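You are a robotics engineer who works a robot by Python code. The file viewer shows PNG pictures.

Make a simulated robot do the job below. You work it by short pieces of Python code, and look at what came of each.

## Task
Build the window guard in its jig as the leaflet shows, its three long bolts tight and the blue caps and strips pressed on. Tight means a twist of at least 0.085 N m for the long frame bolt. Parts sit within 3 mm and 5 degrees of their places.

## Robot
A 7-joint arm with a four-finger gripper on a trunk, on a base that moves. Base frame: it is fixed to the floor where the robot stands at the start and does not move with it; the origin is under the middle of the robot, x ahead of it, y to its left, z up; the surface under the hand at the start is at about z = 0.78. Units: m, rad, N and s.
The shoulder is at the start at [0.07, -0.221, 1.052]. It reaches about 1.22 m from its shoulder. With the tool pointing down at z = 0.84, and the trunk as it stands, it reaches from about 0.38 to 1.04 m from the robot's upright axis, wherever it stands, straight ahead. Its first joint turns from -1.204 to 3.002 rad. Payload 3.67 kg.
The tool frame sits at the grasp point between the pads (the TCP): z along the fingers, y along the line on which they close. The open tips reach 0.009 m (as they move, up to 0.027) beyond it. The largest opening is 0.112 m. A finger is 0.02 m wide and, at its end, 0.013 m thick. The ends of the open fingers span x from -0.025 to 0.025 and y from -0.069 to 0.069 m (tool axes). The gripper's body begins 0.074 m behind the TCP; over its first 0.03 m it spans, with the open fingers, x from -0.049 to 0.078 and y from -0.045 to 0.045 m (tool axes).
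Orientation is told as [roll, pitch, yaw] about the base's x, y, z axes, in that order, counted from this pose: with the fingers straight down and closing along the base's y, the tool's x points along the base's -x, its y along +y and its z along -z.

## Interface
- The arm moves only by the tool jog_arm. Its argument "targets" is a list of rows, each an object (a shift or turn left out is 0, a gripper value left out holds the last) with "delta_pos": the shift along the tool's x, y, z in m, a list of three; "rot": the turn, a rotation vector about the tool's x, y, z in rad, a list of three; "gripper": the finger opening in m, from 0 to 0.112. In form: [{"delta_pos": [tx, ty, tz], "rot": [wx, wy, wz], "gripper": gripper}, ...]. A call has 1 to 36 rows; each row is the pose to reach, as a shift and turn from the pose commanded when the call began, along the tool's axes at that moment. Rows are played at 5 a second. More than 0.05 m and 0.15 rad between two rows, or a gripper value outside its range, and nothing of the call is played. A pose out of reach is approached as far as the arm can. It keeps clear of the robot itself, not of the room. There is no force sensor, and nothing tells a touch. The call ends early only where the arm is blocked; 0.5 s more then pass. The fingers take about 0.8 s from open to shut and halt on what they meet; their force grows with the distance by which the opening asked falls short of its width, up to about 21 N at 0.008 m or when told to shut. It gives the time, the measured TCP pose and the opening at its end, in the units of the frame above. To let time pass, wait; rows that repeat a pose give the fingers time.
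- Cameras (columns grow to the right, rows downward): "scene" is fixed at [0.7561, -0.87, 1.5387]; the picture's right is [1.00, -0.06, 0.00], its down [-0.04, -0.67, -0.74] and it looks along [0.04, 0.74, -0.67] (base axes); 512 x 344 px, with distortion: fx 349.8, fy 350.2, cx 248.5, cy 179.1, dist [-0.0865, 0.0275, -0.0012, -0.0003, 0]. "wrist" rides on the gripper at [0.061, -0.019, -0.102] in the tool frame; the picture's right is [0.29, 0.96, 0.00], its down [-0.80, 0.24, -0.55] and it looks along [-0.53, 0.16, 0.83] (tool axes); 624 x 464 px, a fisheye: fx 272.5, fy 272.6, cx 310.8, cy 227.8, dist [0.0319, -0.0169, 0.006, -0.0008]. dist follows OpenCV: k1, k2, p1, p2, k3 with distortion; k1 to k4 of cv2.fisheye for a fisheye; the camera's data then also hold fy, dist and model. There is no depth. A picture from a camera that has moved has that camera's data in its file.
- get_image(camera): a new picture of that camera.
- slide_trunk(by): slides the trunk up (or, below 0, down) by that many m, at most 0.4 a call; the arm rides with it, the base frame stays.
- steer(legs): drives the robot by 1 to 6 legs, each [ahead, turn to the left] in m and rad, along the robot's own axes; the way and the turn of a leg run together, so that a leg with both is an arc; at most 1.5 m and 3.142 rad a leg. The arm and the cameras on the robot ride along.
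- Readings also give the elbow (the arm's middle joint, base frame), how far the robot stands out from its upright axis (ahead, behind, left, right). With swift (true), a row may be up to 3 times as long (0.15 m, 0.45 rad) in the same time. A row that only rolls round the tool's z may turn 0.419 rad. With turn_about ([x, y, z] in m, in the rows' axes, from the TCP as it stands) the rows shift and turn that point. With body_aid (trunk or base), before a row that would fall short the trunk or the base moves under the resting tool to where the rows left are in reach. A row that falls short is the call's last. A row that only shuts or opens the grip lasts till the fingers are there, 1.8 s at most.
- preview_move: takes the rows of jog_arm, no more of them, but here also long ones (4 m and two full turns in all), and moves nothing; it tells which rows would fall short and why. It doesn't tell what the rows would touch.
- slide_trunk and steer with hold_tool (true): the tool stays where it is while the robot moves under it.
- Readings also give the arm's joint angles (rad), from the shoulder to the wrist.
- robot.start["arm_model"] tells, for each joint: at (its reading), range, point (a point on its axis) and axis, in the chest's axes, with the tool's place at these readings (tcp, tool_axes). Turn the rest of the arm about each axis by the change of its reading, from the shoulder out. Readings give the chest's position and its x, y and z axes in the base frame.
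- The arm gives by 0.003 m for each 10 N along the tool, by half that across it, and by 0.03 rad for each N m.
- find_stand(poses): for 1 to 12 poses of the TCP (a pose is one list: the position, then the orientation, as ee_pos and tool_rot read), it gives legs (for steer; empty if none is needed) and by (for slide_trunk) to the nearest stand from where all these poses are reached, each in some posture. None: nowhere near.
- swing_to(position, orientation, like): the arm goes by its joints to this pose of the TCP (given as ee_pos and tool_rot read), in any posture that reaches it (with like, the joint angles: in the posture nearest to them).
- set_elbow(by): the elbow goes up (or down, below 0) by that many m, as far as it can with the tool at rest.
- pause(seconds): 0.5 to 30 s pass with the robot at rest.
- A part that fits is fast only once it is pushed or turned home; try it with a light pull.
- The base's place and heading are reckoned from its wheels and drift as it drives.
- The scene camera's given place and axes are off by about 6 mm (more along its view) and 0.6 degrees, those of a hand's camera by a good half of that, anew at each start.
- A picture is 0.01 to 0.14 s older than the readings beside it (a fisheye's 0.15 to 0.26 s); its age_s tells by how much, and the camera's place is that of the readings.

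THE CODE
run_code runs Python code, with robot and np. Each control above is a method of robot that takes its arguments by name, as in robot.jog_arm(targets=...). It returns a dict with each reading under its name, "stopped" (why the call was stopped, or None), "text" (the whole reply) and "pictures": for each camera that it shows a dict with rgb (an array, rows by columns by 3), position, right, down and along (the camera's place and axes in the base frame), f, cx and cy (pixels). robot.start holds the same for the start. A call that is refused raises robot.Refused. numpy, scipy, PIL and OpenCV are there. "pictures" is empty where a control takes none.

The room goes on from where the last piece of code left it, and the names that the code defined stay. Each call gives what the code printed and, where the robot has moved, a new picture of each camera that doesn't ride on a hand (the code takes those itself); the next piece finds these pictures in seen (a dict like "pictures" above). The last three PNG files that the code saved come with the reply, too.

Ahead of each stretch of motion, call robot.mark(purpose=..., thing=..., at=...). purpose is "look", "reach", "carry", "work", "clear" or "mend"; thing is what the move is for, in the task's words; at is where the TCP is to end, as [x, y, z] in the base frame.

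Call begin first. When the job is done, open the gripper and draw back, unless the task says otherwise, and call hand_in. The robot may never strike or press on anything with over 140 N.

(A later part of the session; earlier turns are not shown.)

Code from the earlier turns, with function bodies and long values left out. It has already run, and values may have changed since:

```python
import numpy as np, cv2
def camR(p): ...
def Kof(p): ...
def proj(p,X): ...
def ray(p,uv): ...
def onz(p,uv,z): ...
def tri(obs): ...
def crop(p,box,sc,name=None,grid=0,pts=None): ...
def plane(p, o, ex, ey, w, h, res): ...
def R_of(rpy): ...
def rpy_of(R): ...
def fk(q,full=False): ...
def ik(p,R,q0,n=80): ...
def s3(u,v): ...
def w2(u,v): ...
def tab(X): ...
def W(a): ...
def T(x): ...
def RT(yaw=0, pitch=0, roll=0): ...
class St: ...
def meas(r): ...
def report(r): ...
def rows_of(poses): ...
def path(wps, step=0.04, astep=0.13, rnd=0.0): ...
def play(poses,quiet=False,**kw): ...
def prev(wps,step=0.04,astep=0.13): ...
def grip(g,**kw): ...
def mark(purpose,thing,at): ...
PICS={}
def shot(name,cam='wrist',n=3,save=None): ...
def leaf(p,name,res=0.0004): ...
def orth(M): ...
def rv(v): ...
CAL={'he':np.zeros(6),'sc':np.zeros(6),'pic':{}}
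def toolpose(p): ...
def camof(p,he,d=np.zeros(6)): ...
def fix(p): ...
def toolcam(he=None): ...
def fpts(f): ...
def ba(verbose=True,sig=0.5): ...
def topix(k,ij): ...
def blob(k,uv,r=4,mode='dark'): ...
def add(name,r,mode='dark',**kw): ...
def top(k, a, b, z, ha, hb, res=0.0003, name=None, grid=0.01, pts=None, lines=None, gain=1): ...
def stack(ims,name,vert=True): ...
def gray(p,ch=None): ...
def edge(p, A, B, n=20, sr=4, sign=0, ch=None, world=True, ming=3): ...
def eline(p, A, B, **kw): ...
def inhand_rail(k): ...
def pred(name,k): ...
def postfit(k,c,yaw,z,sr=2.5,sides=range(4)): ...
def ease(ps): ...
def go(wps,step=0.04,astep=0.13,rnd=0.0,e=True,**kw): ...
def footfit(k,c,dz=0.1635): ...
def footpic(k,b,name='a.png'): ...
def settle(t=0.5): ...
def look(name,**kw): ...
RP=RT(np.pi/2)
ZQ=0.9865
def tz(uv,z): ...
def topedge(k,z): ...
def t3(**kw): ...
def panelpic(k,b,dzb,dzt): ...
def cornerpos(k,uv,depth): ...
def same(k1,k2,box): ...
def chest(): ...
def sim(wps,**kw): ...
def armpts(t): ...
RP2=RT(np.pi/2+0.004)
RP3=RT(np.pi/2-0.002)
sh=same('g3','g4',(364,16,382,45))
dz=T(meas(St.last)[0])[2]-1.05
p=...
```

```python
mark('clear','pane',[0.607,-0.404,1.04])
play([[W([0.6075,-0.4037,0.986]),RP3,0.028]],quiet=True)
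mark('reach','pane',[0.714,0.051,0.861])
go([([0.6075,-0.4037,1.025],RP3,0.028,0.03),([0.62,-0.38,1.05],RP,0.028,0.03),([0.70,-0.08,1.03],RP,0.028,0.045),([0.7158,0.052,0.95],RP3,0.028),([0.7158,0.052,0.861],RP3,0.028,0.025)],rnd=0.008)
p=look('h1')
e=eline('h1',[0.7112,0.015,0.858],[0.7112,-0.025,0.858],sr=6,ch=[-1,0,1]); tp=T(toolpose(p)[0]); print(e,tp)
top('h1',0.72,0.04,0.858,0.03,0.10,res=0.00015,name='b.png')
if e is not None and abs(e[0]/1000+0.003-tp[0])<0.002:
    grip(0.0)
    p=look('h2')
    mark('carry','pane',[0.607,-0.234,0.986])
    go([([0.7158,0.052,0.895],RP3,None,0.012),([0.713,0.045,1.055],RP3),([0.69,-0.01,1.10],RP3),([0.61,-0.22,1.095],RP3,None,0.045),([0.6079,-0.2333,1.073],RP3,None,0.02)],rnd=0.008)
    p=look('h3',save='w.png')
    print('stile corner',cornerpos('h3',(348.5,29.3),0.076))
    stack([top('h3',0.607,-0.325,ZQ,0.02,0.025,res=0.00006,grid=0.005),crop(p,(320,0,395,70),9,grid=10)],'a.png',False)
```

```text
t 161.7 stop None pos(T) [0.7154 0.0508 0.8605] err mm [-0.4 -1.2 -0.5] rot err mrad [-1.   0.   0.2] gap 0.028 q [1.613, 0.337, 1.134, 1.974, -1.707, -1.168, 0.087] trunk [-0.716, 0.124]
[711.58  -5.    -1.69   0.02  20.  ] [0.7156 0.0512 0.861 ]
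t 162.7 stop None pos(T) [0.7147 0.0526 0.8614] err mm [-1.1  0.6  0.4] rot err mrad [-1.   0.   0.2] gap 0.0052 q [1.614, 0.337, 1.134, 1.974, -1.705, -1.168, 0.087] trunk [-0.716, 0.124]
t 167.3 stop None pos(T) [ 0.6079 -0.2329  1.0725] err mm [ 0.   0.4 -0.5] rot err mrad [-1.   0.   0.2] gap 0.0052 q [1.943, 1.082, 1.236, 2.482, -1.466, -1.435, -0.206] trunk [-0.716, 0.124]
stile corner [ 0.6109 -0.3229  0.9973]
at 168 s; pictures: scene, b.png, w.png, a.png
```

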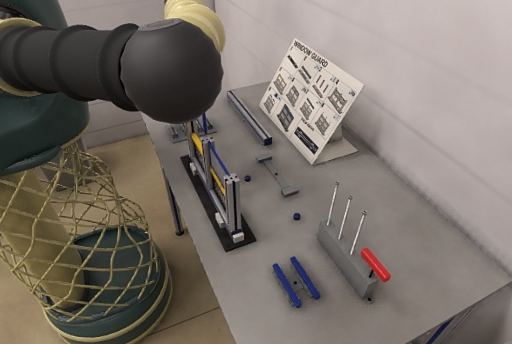

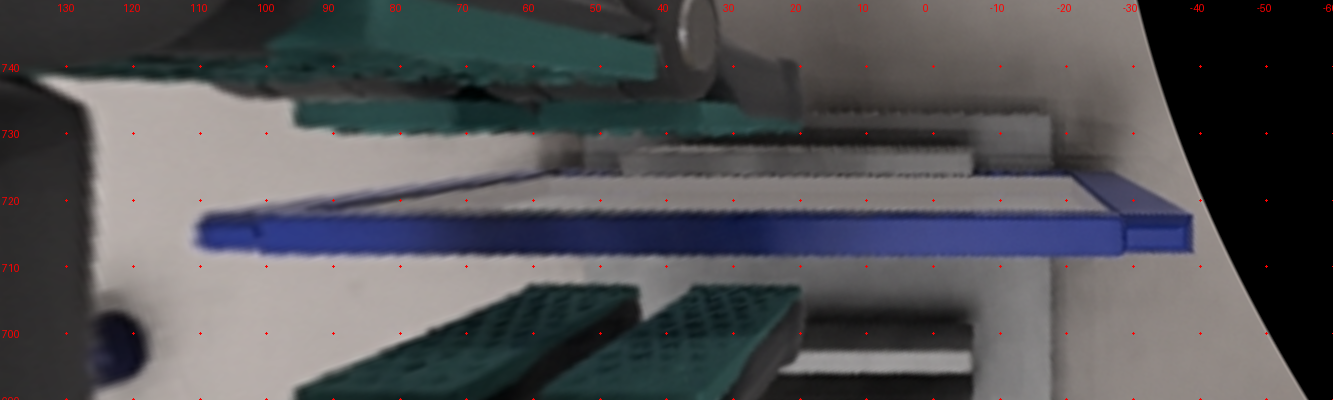

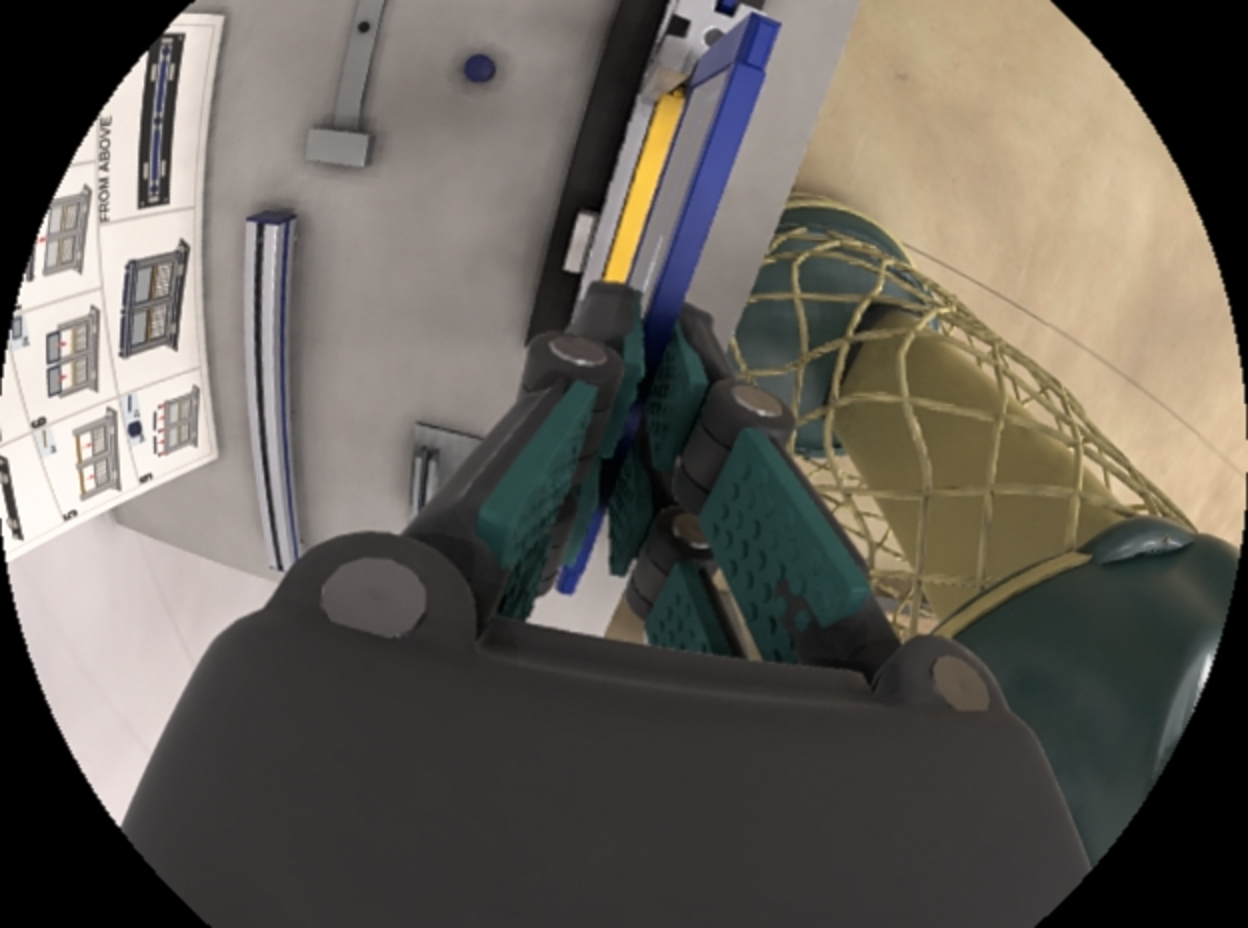

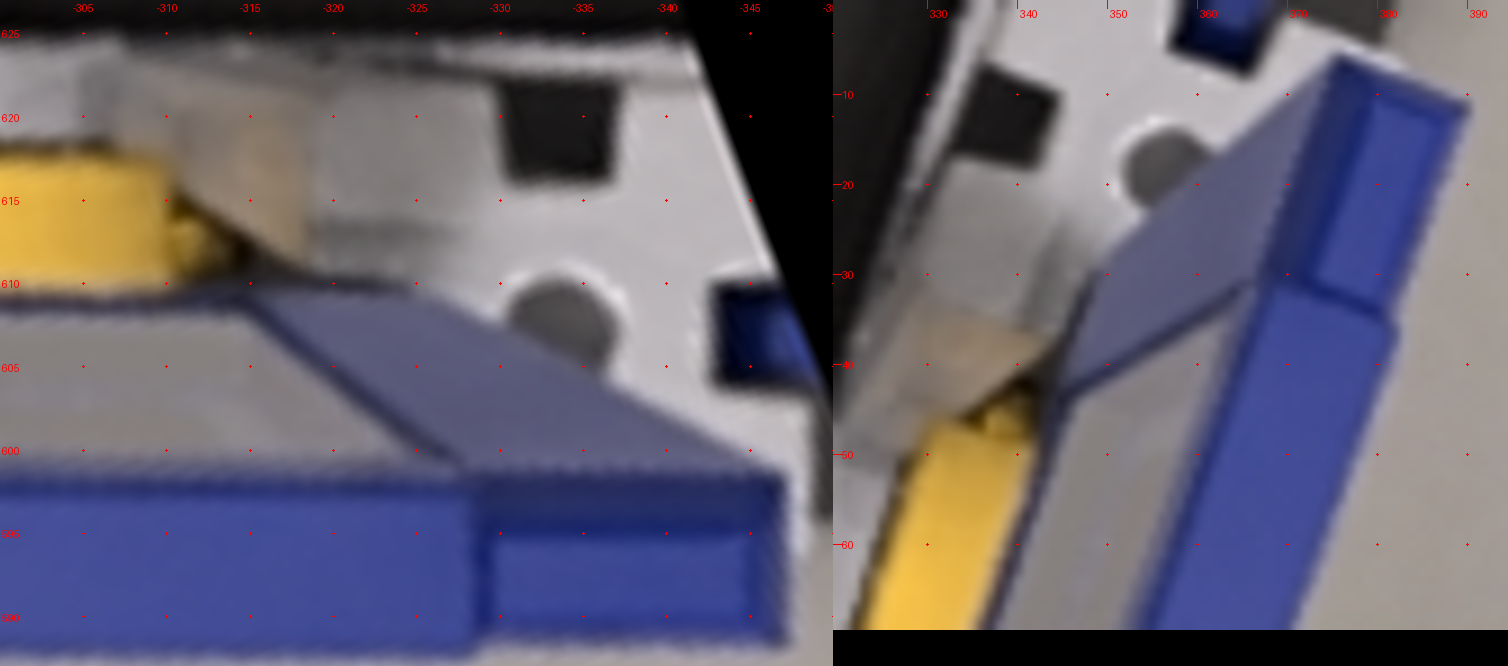

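```python
go([([0.6076,-0.2329,1.069],RP3,None,0.005),([0.6076,-0.2329,1.050],RP3,None,0.005)])
p=look('h4'); sh=same('h3','h4',(365,15,383,44)); dz=T(meas(St.last)[0])[2]-1.05; print(sh,dz)
if np.abs(sh[0]).max()<=1 and dz<0.0025:
    go([([0.6079,-0.233,1.0],RP3,None,0.016),([0.6079,-0.233,0.983],RP3,None,0.006)])
    p=look('h5')
crop(p,(0,0,624,464),2,'w.png')
stack([top(k,0.885,0.02,0.822,0.035,0.21) for k in ('w1','o1','h3','h1')],'a.png')
```

```text
t 169.1 stop None pos(T) [ 0.6068 -0.2339  1.0505] err mm [-0.8 -1.   0.5] rot err mrad [ 1.  -0.   0.2] gap 0.0052 q [1.916, 1.08, 1.203, 2.487, -1.52, -1.407, -0.195] trunk [-0.716, 0.124]
(array([0, 0]), 0.99) 9.999999999998899e-05
t 171.5 stop None pos(T) [ 0.6059 -0.232   0.9873] err mm [-2.   1.   4.3] rot err mrad [-0.  -3.   1.2] gap 0.0052 q [1.819, 1.063, 1.127, 2.477, -1.677, -1.337, -0.169] trunk [-0.716, 0.124]
at 172 s; pictures: scene, w.png, a.png
```

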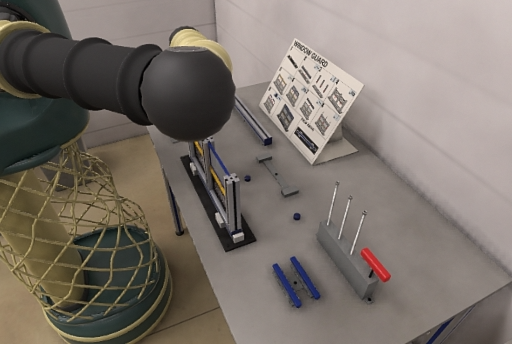

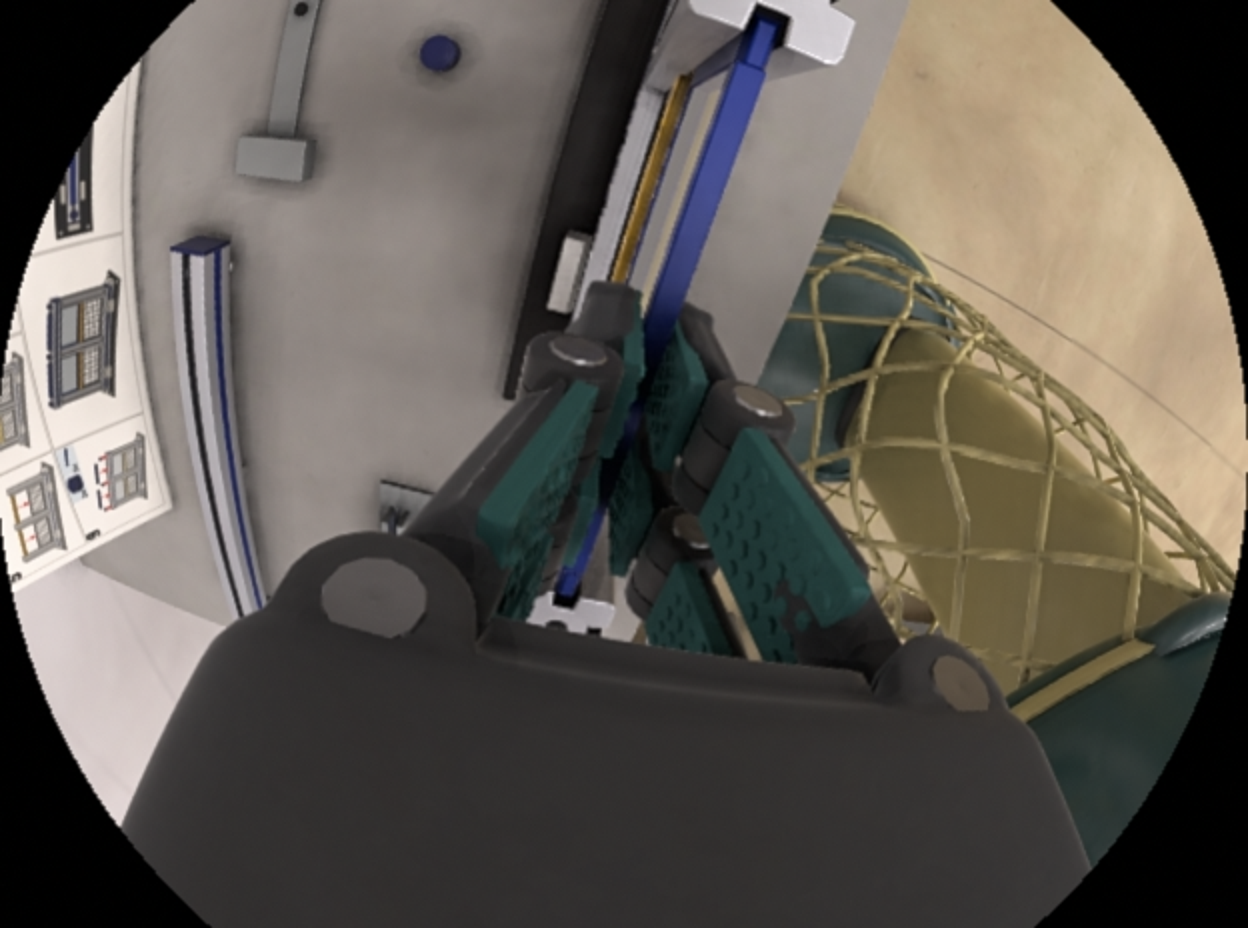

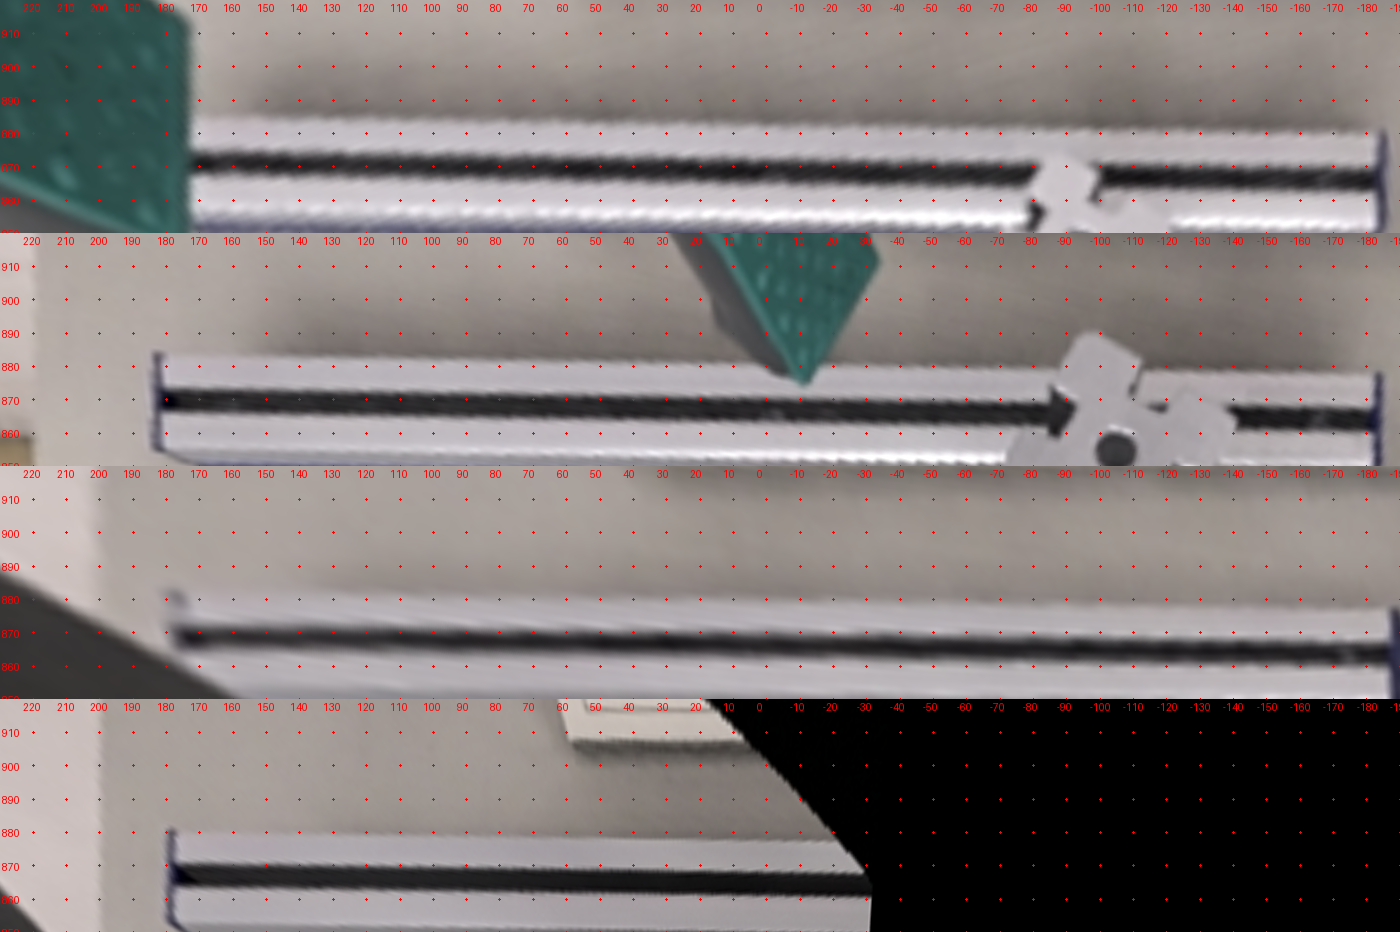

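```python
mark('clear','pane',[0.607,-0.233,1.04])
play([[W([0.6079,-0.233,0.986]),RP3,0.03]],quiet=True)
mark('reach','top rail',[0.869,-0.001,0.821])
RR=RT(np.pi/2-0.014)
wp=[([0.6079,-0.233,1.025],RP3,0.03,0.03),([0.63,-0.215,1.05],RP,0.06,0.03),([0.85,-0.02,0.99],RR,0.06,0.045),([0.8705,0.0,0.94],RR,0.06),([0.8705,0.0,0.875],RR,0.06,0.03)]
sim(wp+[([0.8705,0,0.821],RR)])
go(wp,rnd=0.008)
p=look('t1',save='w.png')
top('t1',0.869,0.02,0.818,0.025,0.11,res=0.00015,name='a.png',grid=0.005)
for z in (0.818,0.815): print(z,[eline('t1',[a,-0.09,z],[a+0.0015,0.02,z],sr=5) for a in (0.853,0.864,0.8715,0.883)])
```

```text
q [ 1.5409  0.3778  1.1637  1.6359 -1.63   -1.1561 -0.2802] elbow [ 0.7085 -0.4089  1.2379] forearm clearance {'postL': np.float64(0.168), 'postM': np.float64(0.182), 'postR': np.float64(0.223), 'bolt1': np.float64(0.283), 'bolt2': np.float64(0.316), 'bolt3': np.float64(0.353)}
t 176.8 stop None pos(T) [0.8696 0.0011 0.8762] err mm [-0.9  1.1  1.2] rot err mrad [0.  2.  4.2] gap 0.0599 q [1.595, 0.398, 1.201, 1.679, -1.585, -1.21, -0.281] trunk [-0.716, 0.124]
0.818 [array([853.93, -35.  ,  -3.64,   0.06,  20.  ]), array([864.42, -35.  ,  -4.69,   0.03,  20.  ]), array([871.89, -35.  ,  -3.53,   0.03,  20.  ]), array([883.75, -35.  ,  -0.  ,   0.18,  20.  ])]
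0.815 [array([853.31, -34.99,  -3.28,   0.07,  20.  ]), array([863.99, -34.99,  -4.39,   0.02,  20.  ]), array([871.59, -34.99,  -3.25,   0.02,  20.  ]), array([883.68, -35.  ,  -4.72,   0.16,  20.  ])]
at 177 s; pictures: scene, w.png, a.png
```

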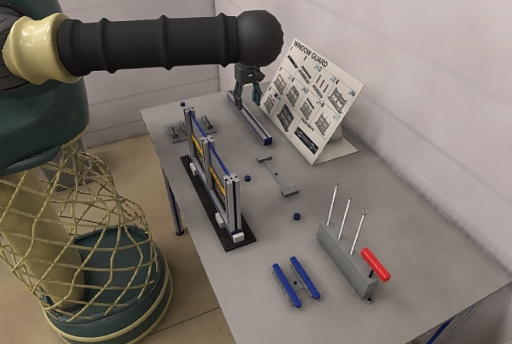

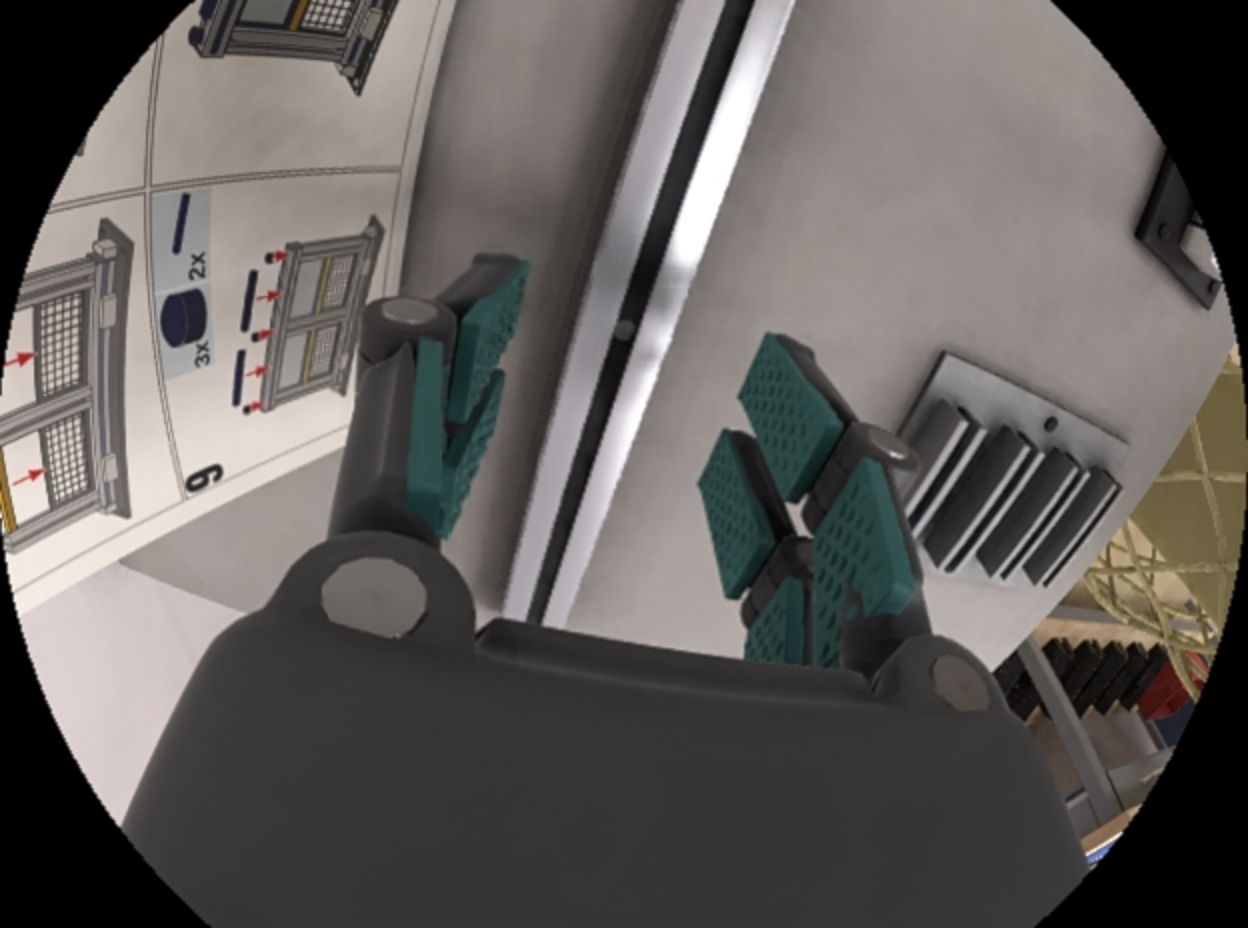

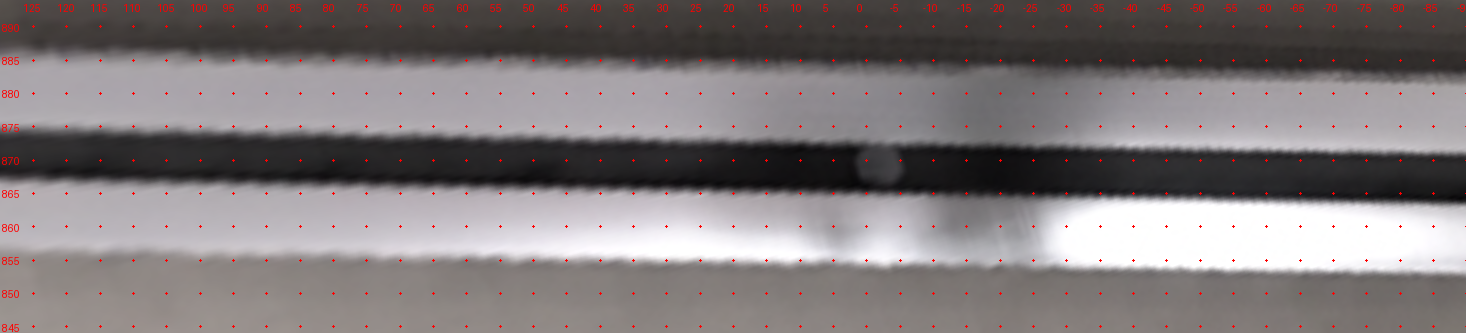

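```python
RR=RT(np.pi/2-0.019)
go([([0.8702,-0.0018,0.821],RR,0.055,0.02)])
grip(0.0)
p=look('t2',save='a.png')
mark('carry','top rail',[0.6066,-0.3335,1.02])
RTOP=RT(np.pi/2+0.002)
go([([0.8702,-0.0018,0.85],RR,None,0.015),([0.86,-0.01,1.03],RR),([0.80,-0.09,1.085],RR),([0.62,-0.32,1.08],RTOP),([0.6078,-0.333,1.065],RTOP),([0.6078,-0.333,1.042],RTOP,None,0.015)],rnd=0.008)
p=look('t3',save='w.png'); shot('s12','scene',8)
```

```text
t 178.8 stop None pos(T) [ 0.8684 -0.0004  0.8219] err mm [-1.8  1.4  0.9] rot err mrad [-1.   2.   0.2] gap 0.0551 q [1.532, 0.382, 1.169, 1.639, -1.637, -1.161, -0.276] trunk [-0.716, 0.124]
t 179.5 stop None pos(T) [ 0.8682 -0.0004  0.8216] err mm [-2.   1.4  0.6] rot err mrad [-2.   2.   3.2] gap 0.0301 q [1.532, 0.382, 1.169, 1.641, -1.637, -1.159, -0.276] trunk [-0.716, 0.124]
t 184.8 stop None pos(T) [ 0.6045 -0.3337  1.0423] err mm [-3.3 -0.7  0.3] rot err mrad [ 0.  -2.  -0.8] gap 0.0301 q [1.929, 1.339, 1.175, 2.471, -1.56, -1.478, -0.456] trunk [-0.716, 0.124]
at 185 s; pictures: scene, a.png, w.png
```

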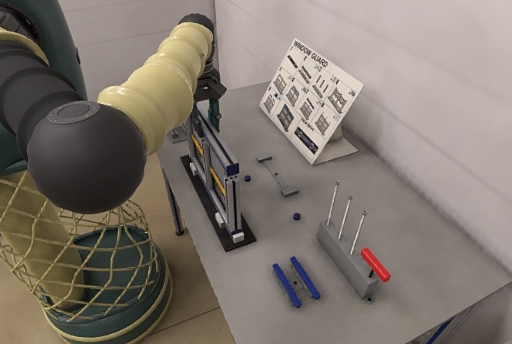

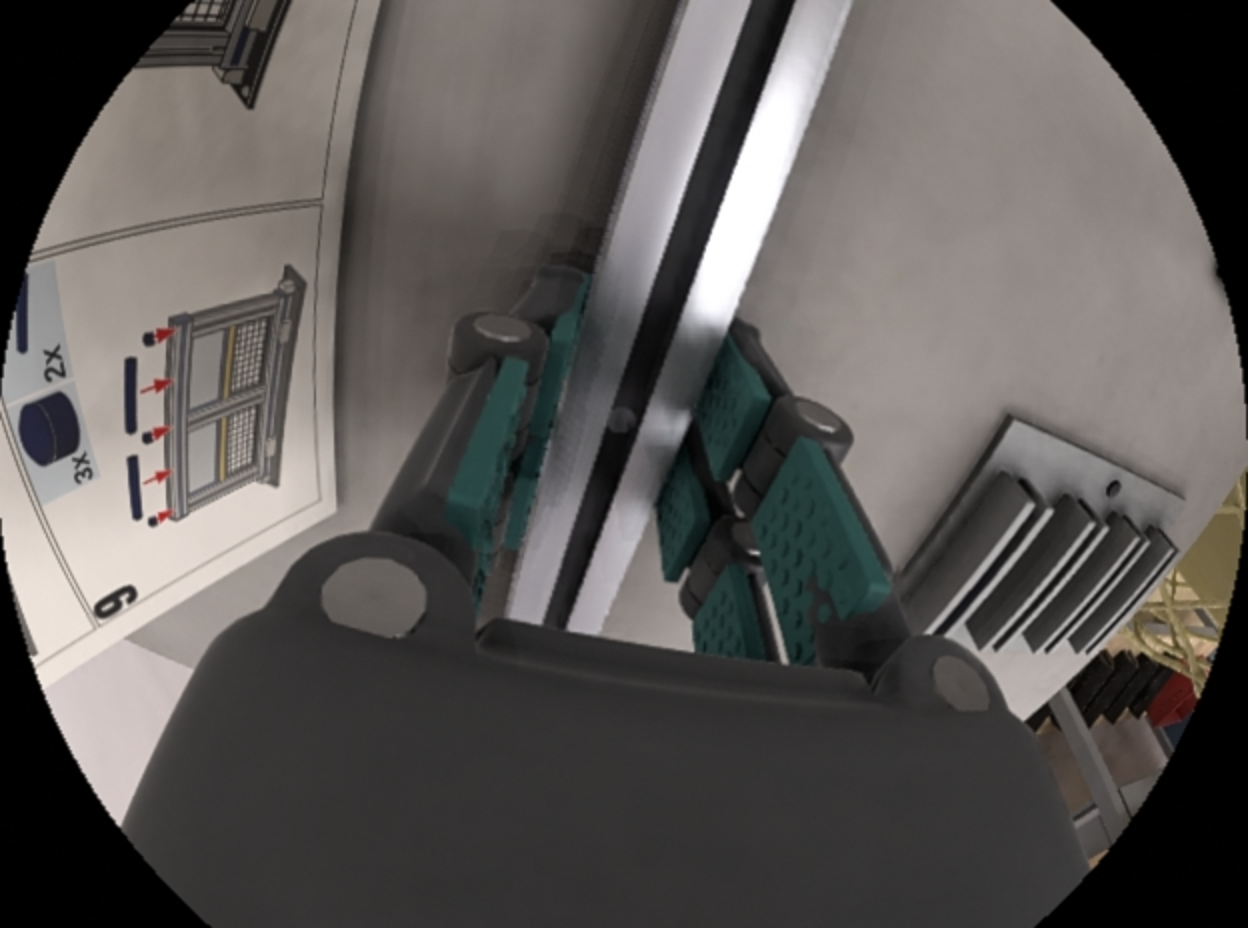

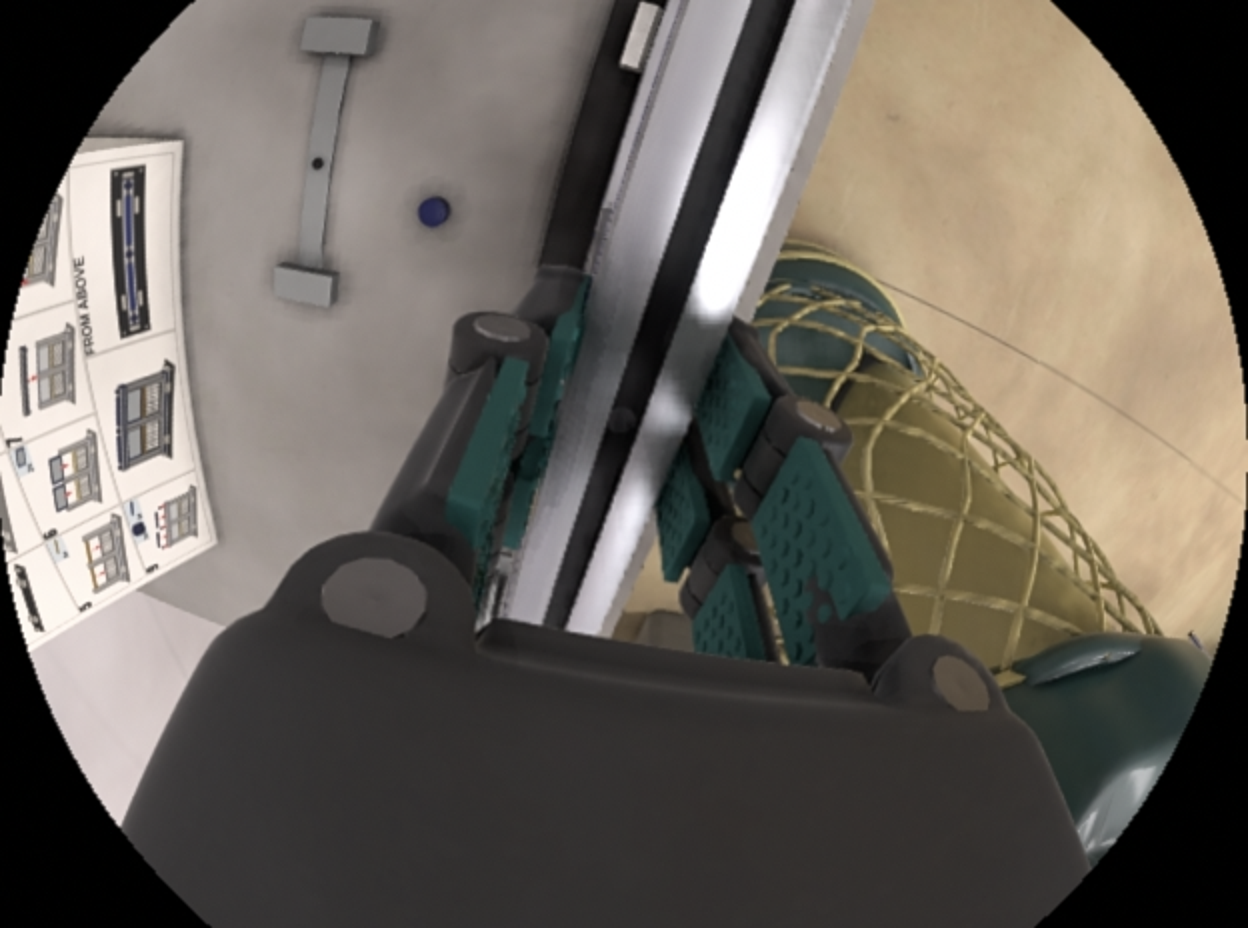

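```python
def lm(k):
    o=[]
    for n,r,m in (('cap1',10,'cap'),('restscrew',5,'dark')):
        X=CAL['X'][n]; uv=proj(PICS[k],W(X))[0]
        if uv[1]<8: o.append(np.array([np.nan]*2)); continue
        o.append((T(onz(PICS[k],blob(k,uv,r,m),X[2]))-X)[:2]*1000)
    return np.round(np.concatenate(o),1)
for k in ('p3','p4','q3','q4','y3','y4','y5','z3','z4','g3','g4','h3','h4','t3'): print(k,lm(k))
def railfit(k,dz=0.0045):
    tp=T(toolpose(PICS[k])[0]); z=tp[2]-dz
    E=[eline(k,[tp[0]+a,tp[1]-0.085,z],[tp[0]+a,tp[1]-0.03,z],sr=4,sign=s) for a,s in ((-0.0148,0),(-0.0038,0),(0.0036,0),(0.0146,0))]
    F=[eline(k,[tp[0]+a,tp[1]+0.03,z],[tp[0]+a,tp[1]+0.065,z],sr=3) for a in (-0.0038,0.0036)]
    print(tp,E,F)
    top(k,0.607,tp[1],z,0.02,0.10,res=0.00014,name='a.png',grid=0.005)
railfit('t3')
crop(PICS['s12'],(215,150,255,200),16,'b.png',grid=10)
```

```text
p3 [-0.9  1.3 -0.4  0.4]
p4 [-1.   1.1 -0.9  0.6]
q3 [-1.   0.8 -0.8  0.3]
q4 [-1.2  0.8 -1.   0.2]
y3 [-2.2  0.2 -2.2 -0.1]
y4 [-1.5  0.7 -0.9  0.2]
y5 [-1.4  0.5  nan  nan]
z3 [-1.2  0.4 -0.6 -0.6]
z4 [-1.1  0.6 -0.8 -0.2]
g3 [-0.8  1.2 -0.   0.6]
g4 [-1.5  1.5 -1.2  1. ]
h3 [-1.   0.2 -0.9 -0.2]
h4 [-1.5  0.6 -1.4  0.2]
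t3 [-2.7  0.8 -2.1  0.4]
[ 0.6049 -0.3338  1.0427] [array([ 590.63, -391.32,    0.45,    0.03,   20.  ]), array([ 600.83, -391.32,    0.54,    0.04,   20.  ]), array([ 608.43, -391.32,    0.2 ,    0.02,   20.  ]), array([ 620.49, -391.32,    0.89,    0.02,   20.  ])] [array([ 600.97, -286.32,   -1.56,    0.03,   20.  ]), array([ 608.51, -286.32,    0.  ,    0.05,   20.  ])]
at 185 s; pictures: a.png, b.png
```

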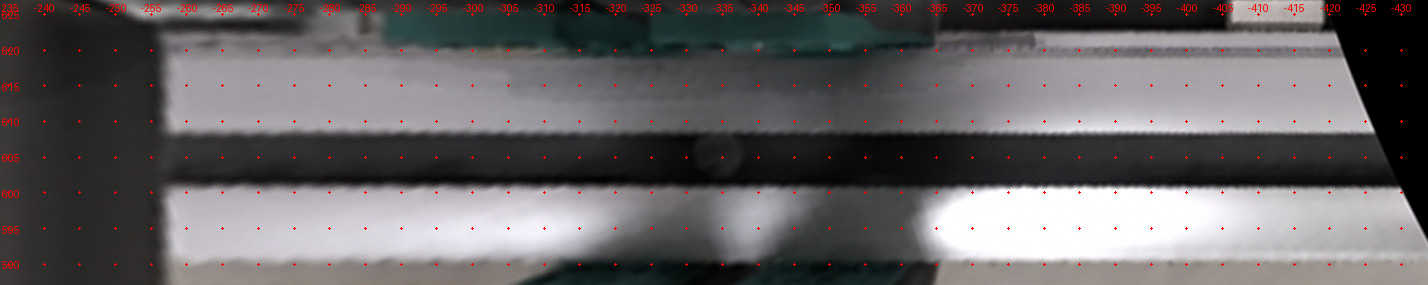

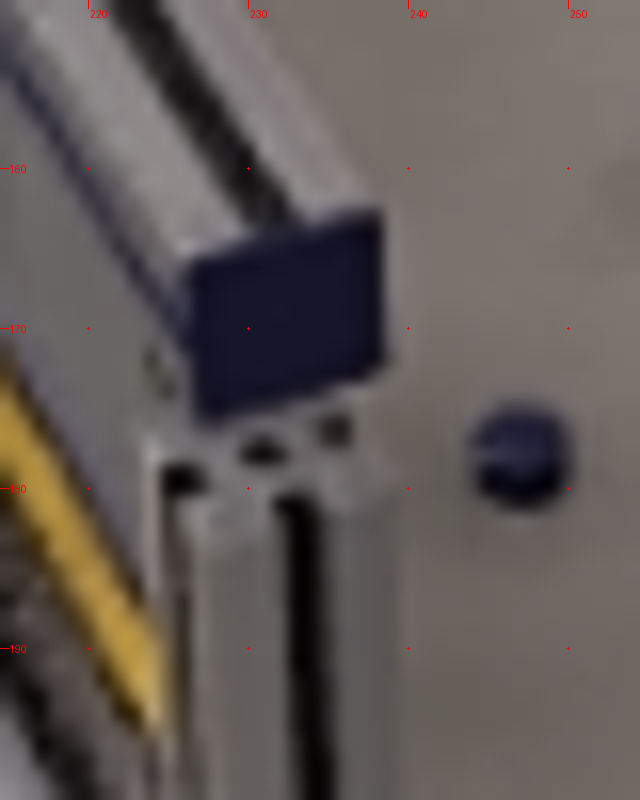

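```python
RTOP=RT(np.pi/2+0.004)
go([([0.6086,-0.3322,1.0325],RTOP,None,0.005)])
p=look('t4'); shot('s13','scene',8); print(lm('t4')); railfit('t4')
crop(PICS['s13'],(215,150,255,200),16,'b.png',grid=10)
```

```text
t 186.1 stop None pos(T) [ 0.606  -0.3318  1.0331] err mm [-2.6  0.4  0.6] rot err mrad [ 0.  -2.  -2.8] gap 0.0301 q [1.916, 1.332, 1.161, 2.468, -1.581, -1.461, -0.45] trunk [-0.716, 0.124]
[-2.2  0.6 -1.3  0. ]
[ 0.6063 -0.3332  1.0335] [array([ 592.05, -390.65,   -1.32,    0.04,   20.  ]), array([ 602.25, -390.65,   -0.53,    0.01,   20.  ]), array([ 609.83, -390.65,   -0.82,    0.02,   20.  ]), array([ 621.84, -390.65,    2.98,    0.04,   20.  ])] [array([ 602.45, -285.65,   -1.58,    0.04,   20.  ]), array([ 609.97, -285.65,   -2.27,    0.03,   20.  ])]
at 187 s; pictures: scene, a.png, b.png
```

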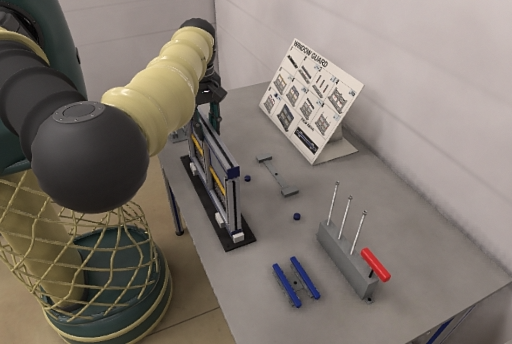

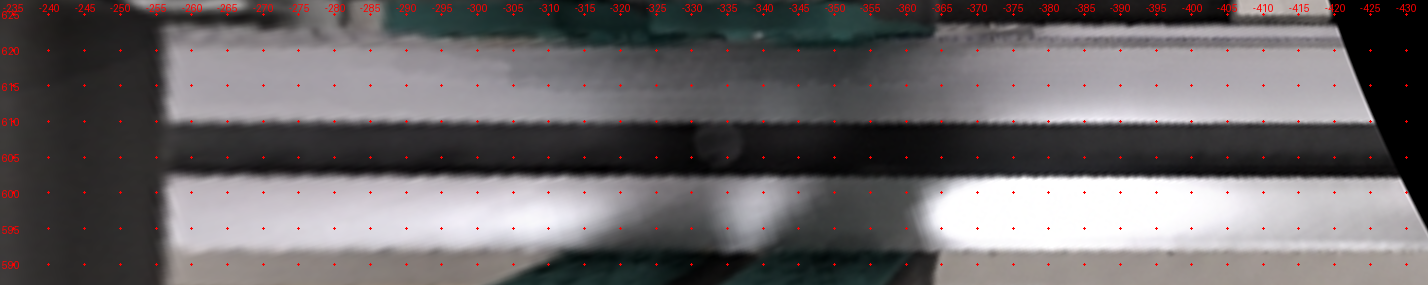

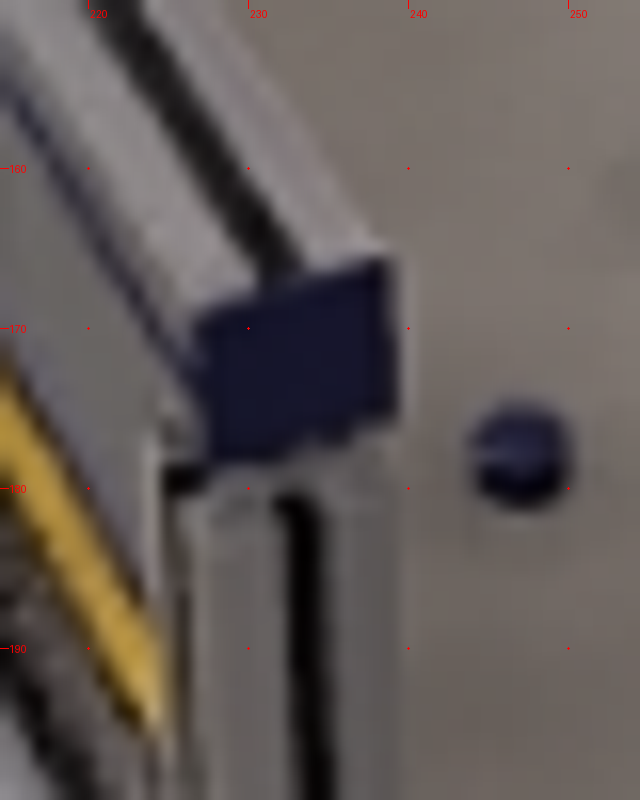

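```python
RTOP=RT(np.pi/2+0.006)
go([([0.6083,-0.3322,1.0165],RTOP,None,0.004)])
p=look('t5',save='w.png'); shot('s14','scene',8); print(lm('t5')); railfit('t5')
crop(PICS['s14'],(175,95,255,200),10,'b.png',grid=10)
```

```text
t 187.9 stop None pos(T) [ 0.6066 -0.3327  1.0216] err mm [-1.7 -0.5  5.1] rot err mrad [-2.  -4.  -2.8] gap 0.0301 q [1.878, 1.333, 1.169, 2.466, -1.609, -1.452, -0.452] trunk [-0.716, 0.124]
[-1.4  1.  -0.8  0.5]
[ 0.6064 -0.3329  1.0213] [array([ 592.17, -390.42,   -0.49,    0.02,   20.  ]), array([ 602.39, -390.42,    0.1 ,    0.03,   20.  ]), array([ 609.98, -390.42,   -0.01,    0.03,   20.  ]), array([ 621.96, -390.42,    3.17,    0.04,   20.  ])] [array([ 602.52, -285.42,   -1.76,    0.03,   20.  ]), array([ 610.02, -285.42,   -0.  ,    0.05,   20.  ])]
at 188 s; pictures: scene, w.png, a.png, b.png
```

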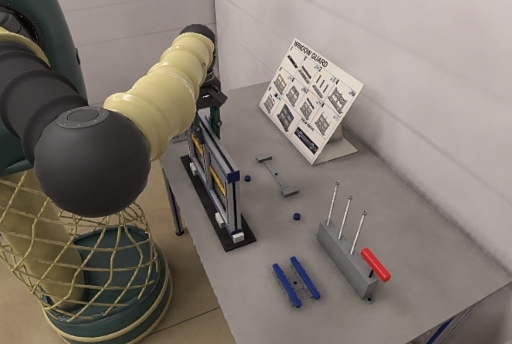

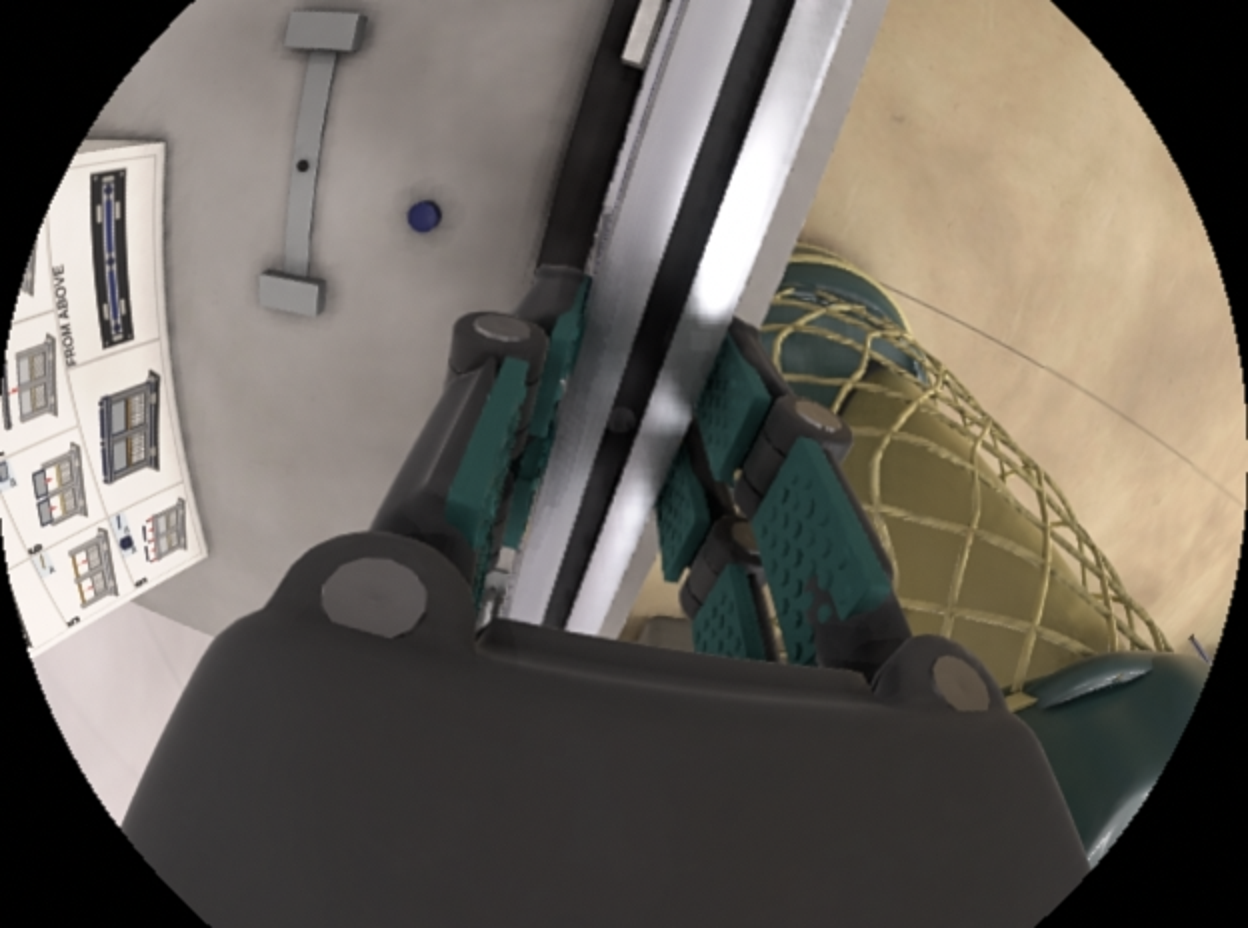

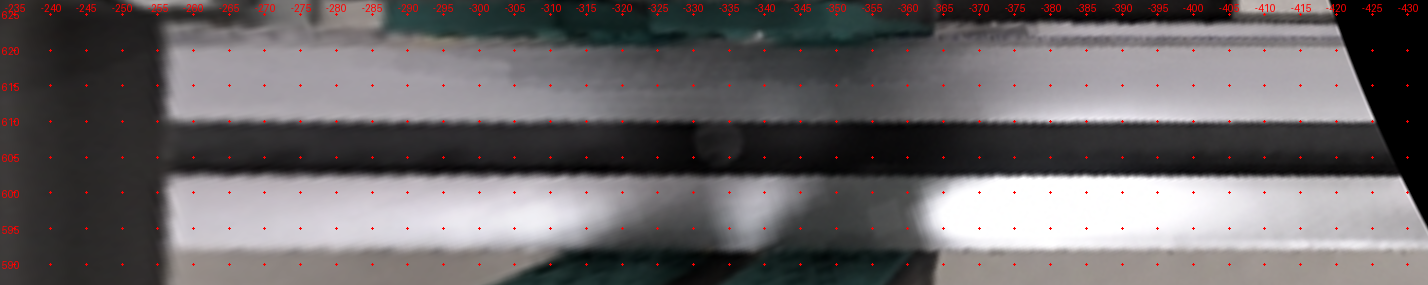

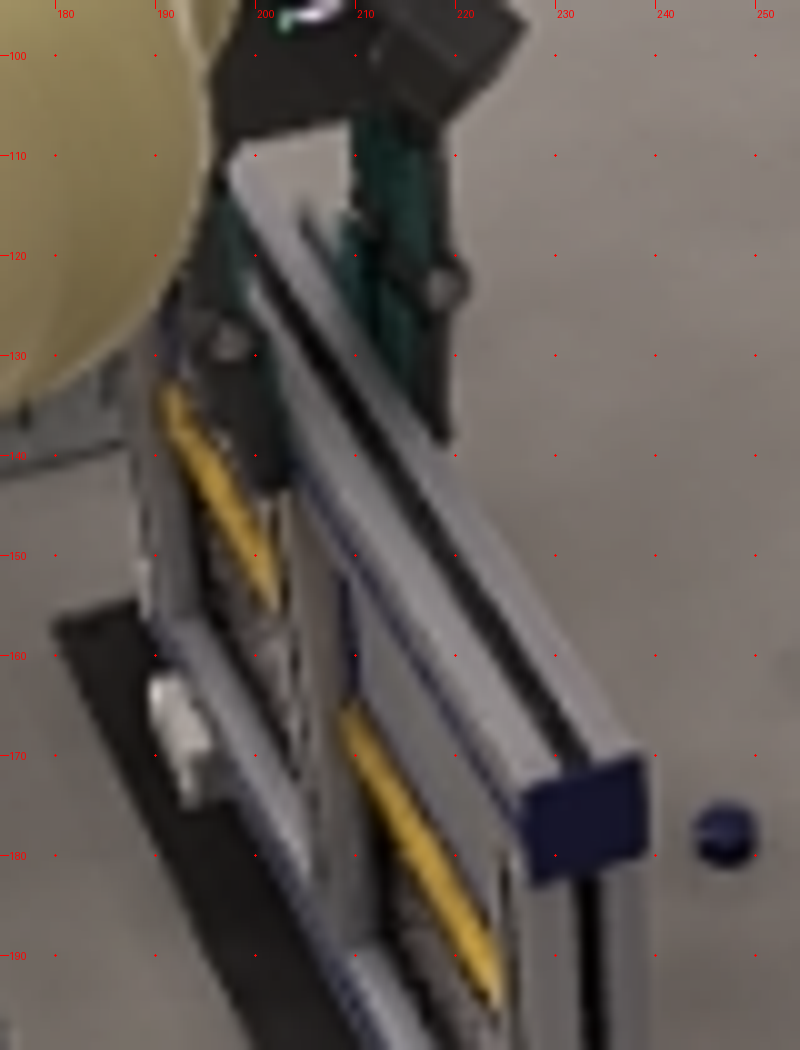

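```python
ZTOP=1.0168
mark('clear','top rail',[0.607,-0.333,1.07])
play([[W([0.6083,-0.3322,1.0205]),RTOP,0.055]],quiet=True)
mark('reach','long frame bolt',[0.819,-0.6085,1.014])
go([([0.6083,-0.3322,1.065],RTOP,0.055,0.025),([0.64,-0.37,1.09],RP,0.03,0.03),([0.815,-0.60,1.075],RP,0.03,0.045),([0.8205,-0.6085,1.042],RP,0.03,0.02)],rnd=0.008)
p=look('b1',save='w.png'); shot('s15','scene',8)
crop(p,(280,60,400,220),7,'a.png',grid=10)
crop(PICS['s15'],(175,95,255,260),7,'b.png',grid=10)
```

```text
t 192.6 stop None pos(T) [ 0.8195 -0.6099  1.0416] err mm [-1.  -1.4 -0.4] rot err mrad [ 2.  -4.   3.2] gap 0.03 q [1.866, 1.347, 1.211, 1.731, -1.52, -1.485, -1.203] trunk [-0.716, 0.124]
at 193 s; pictures: scene, w.png, a.png, b.png
```

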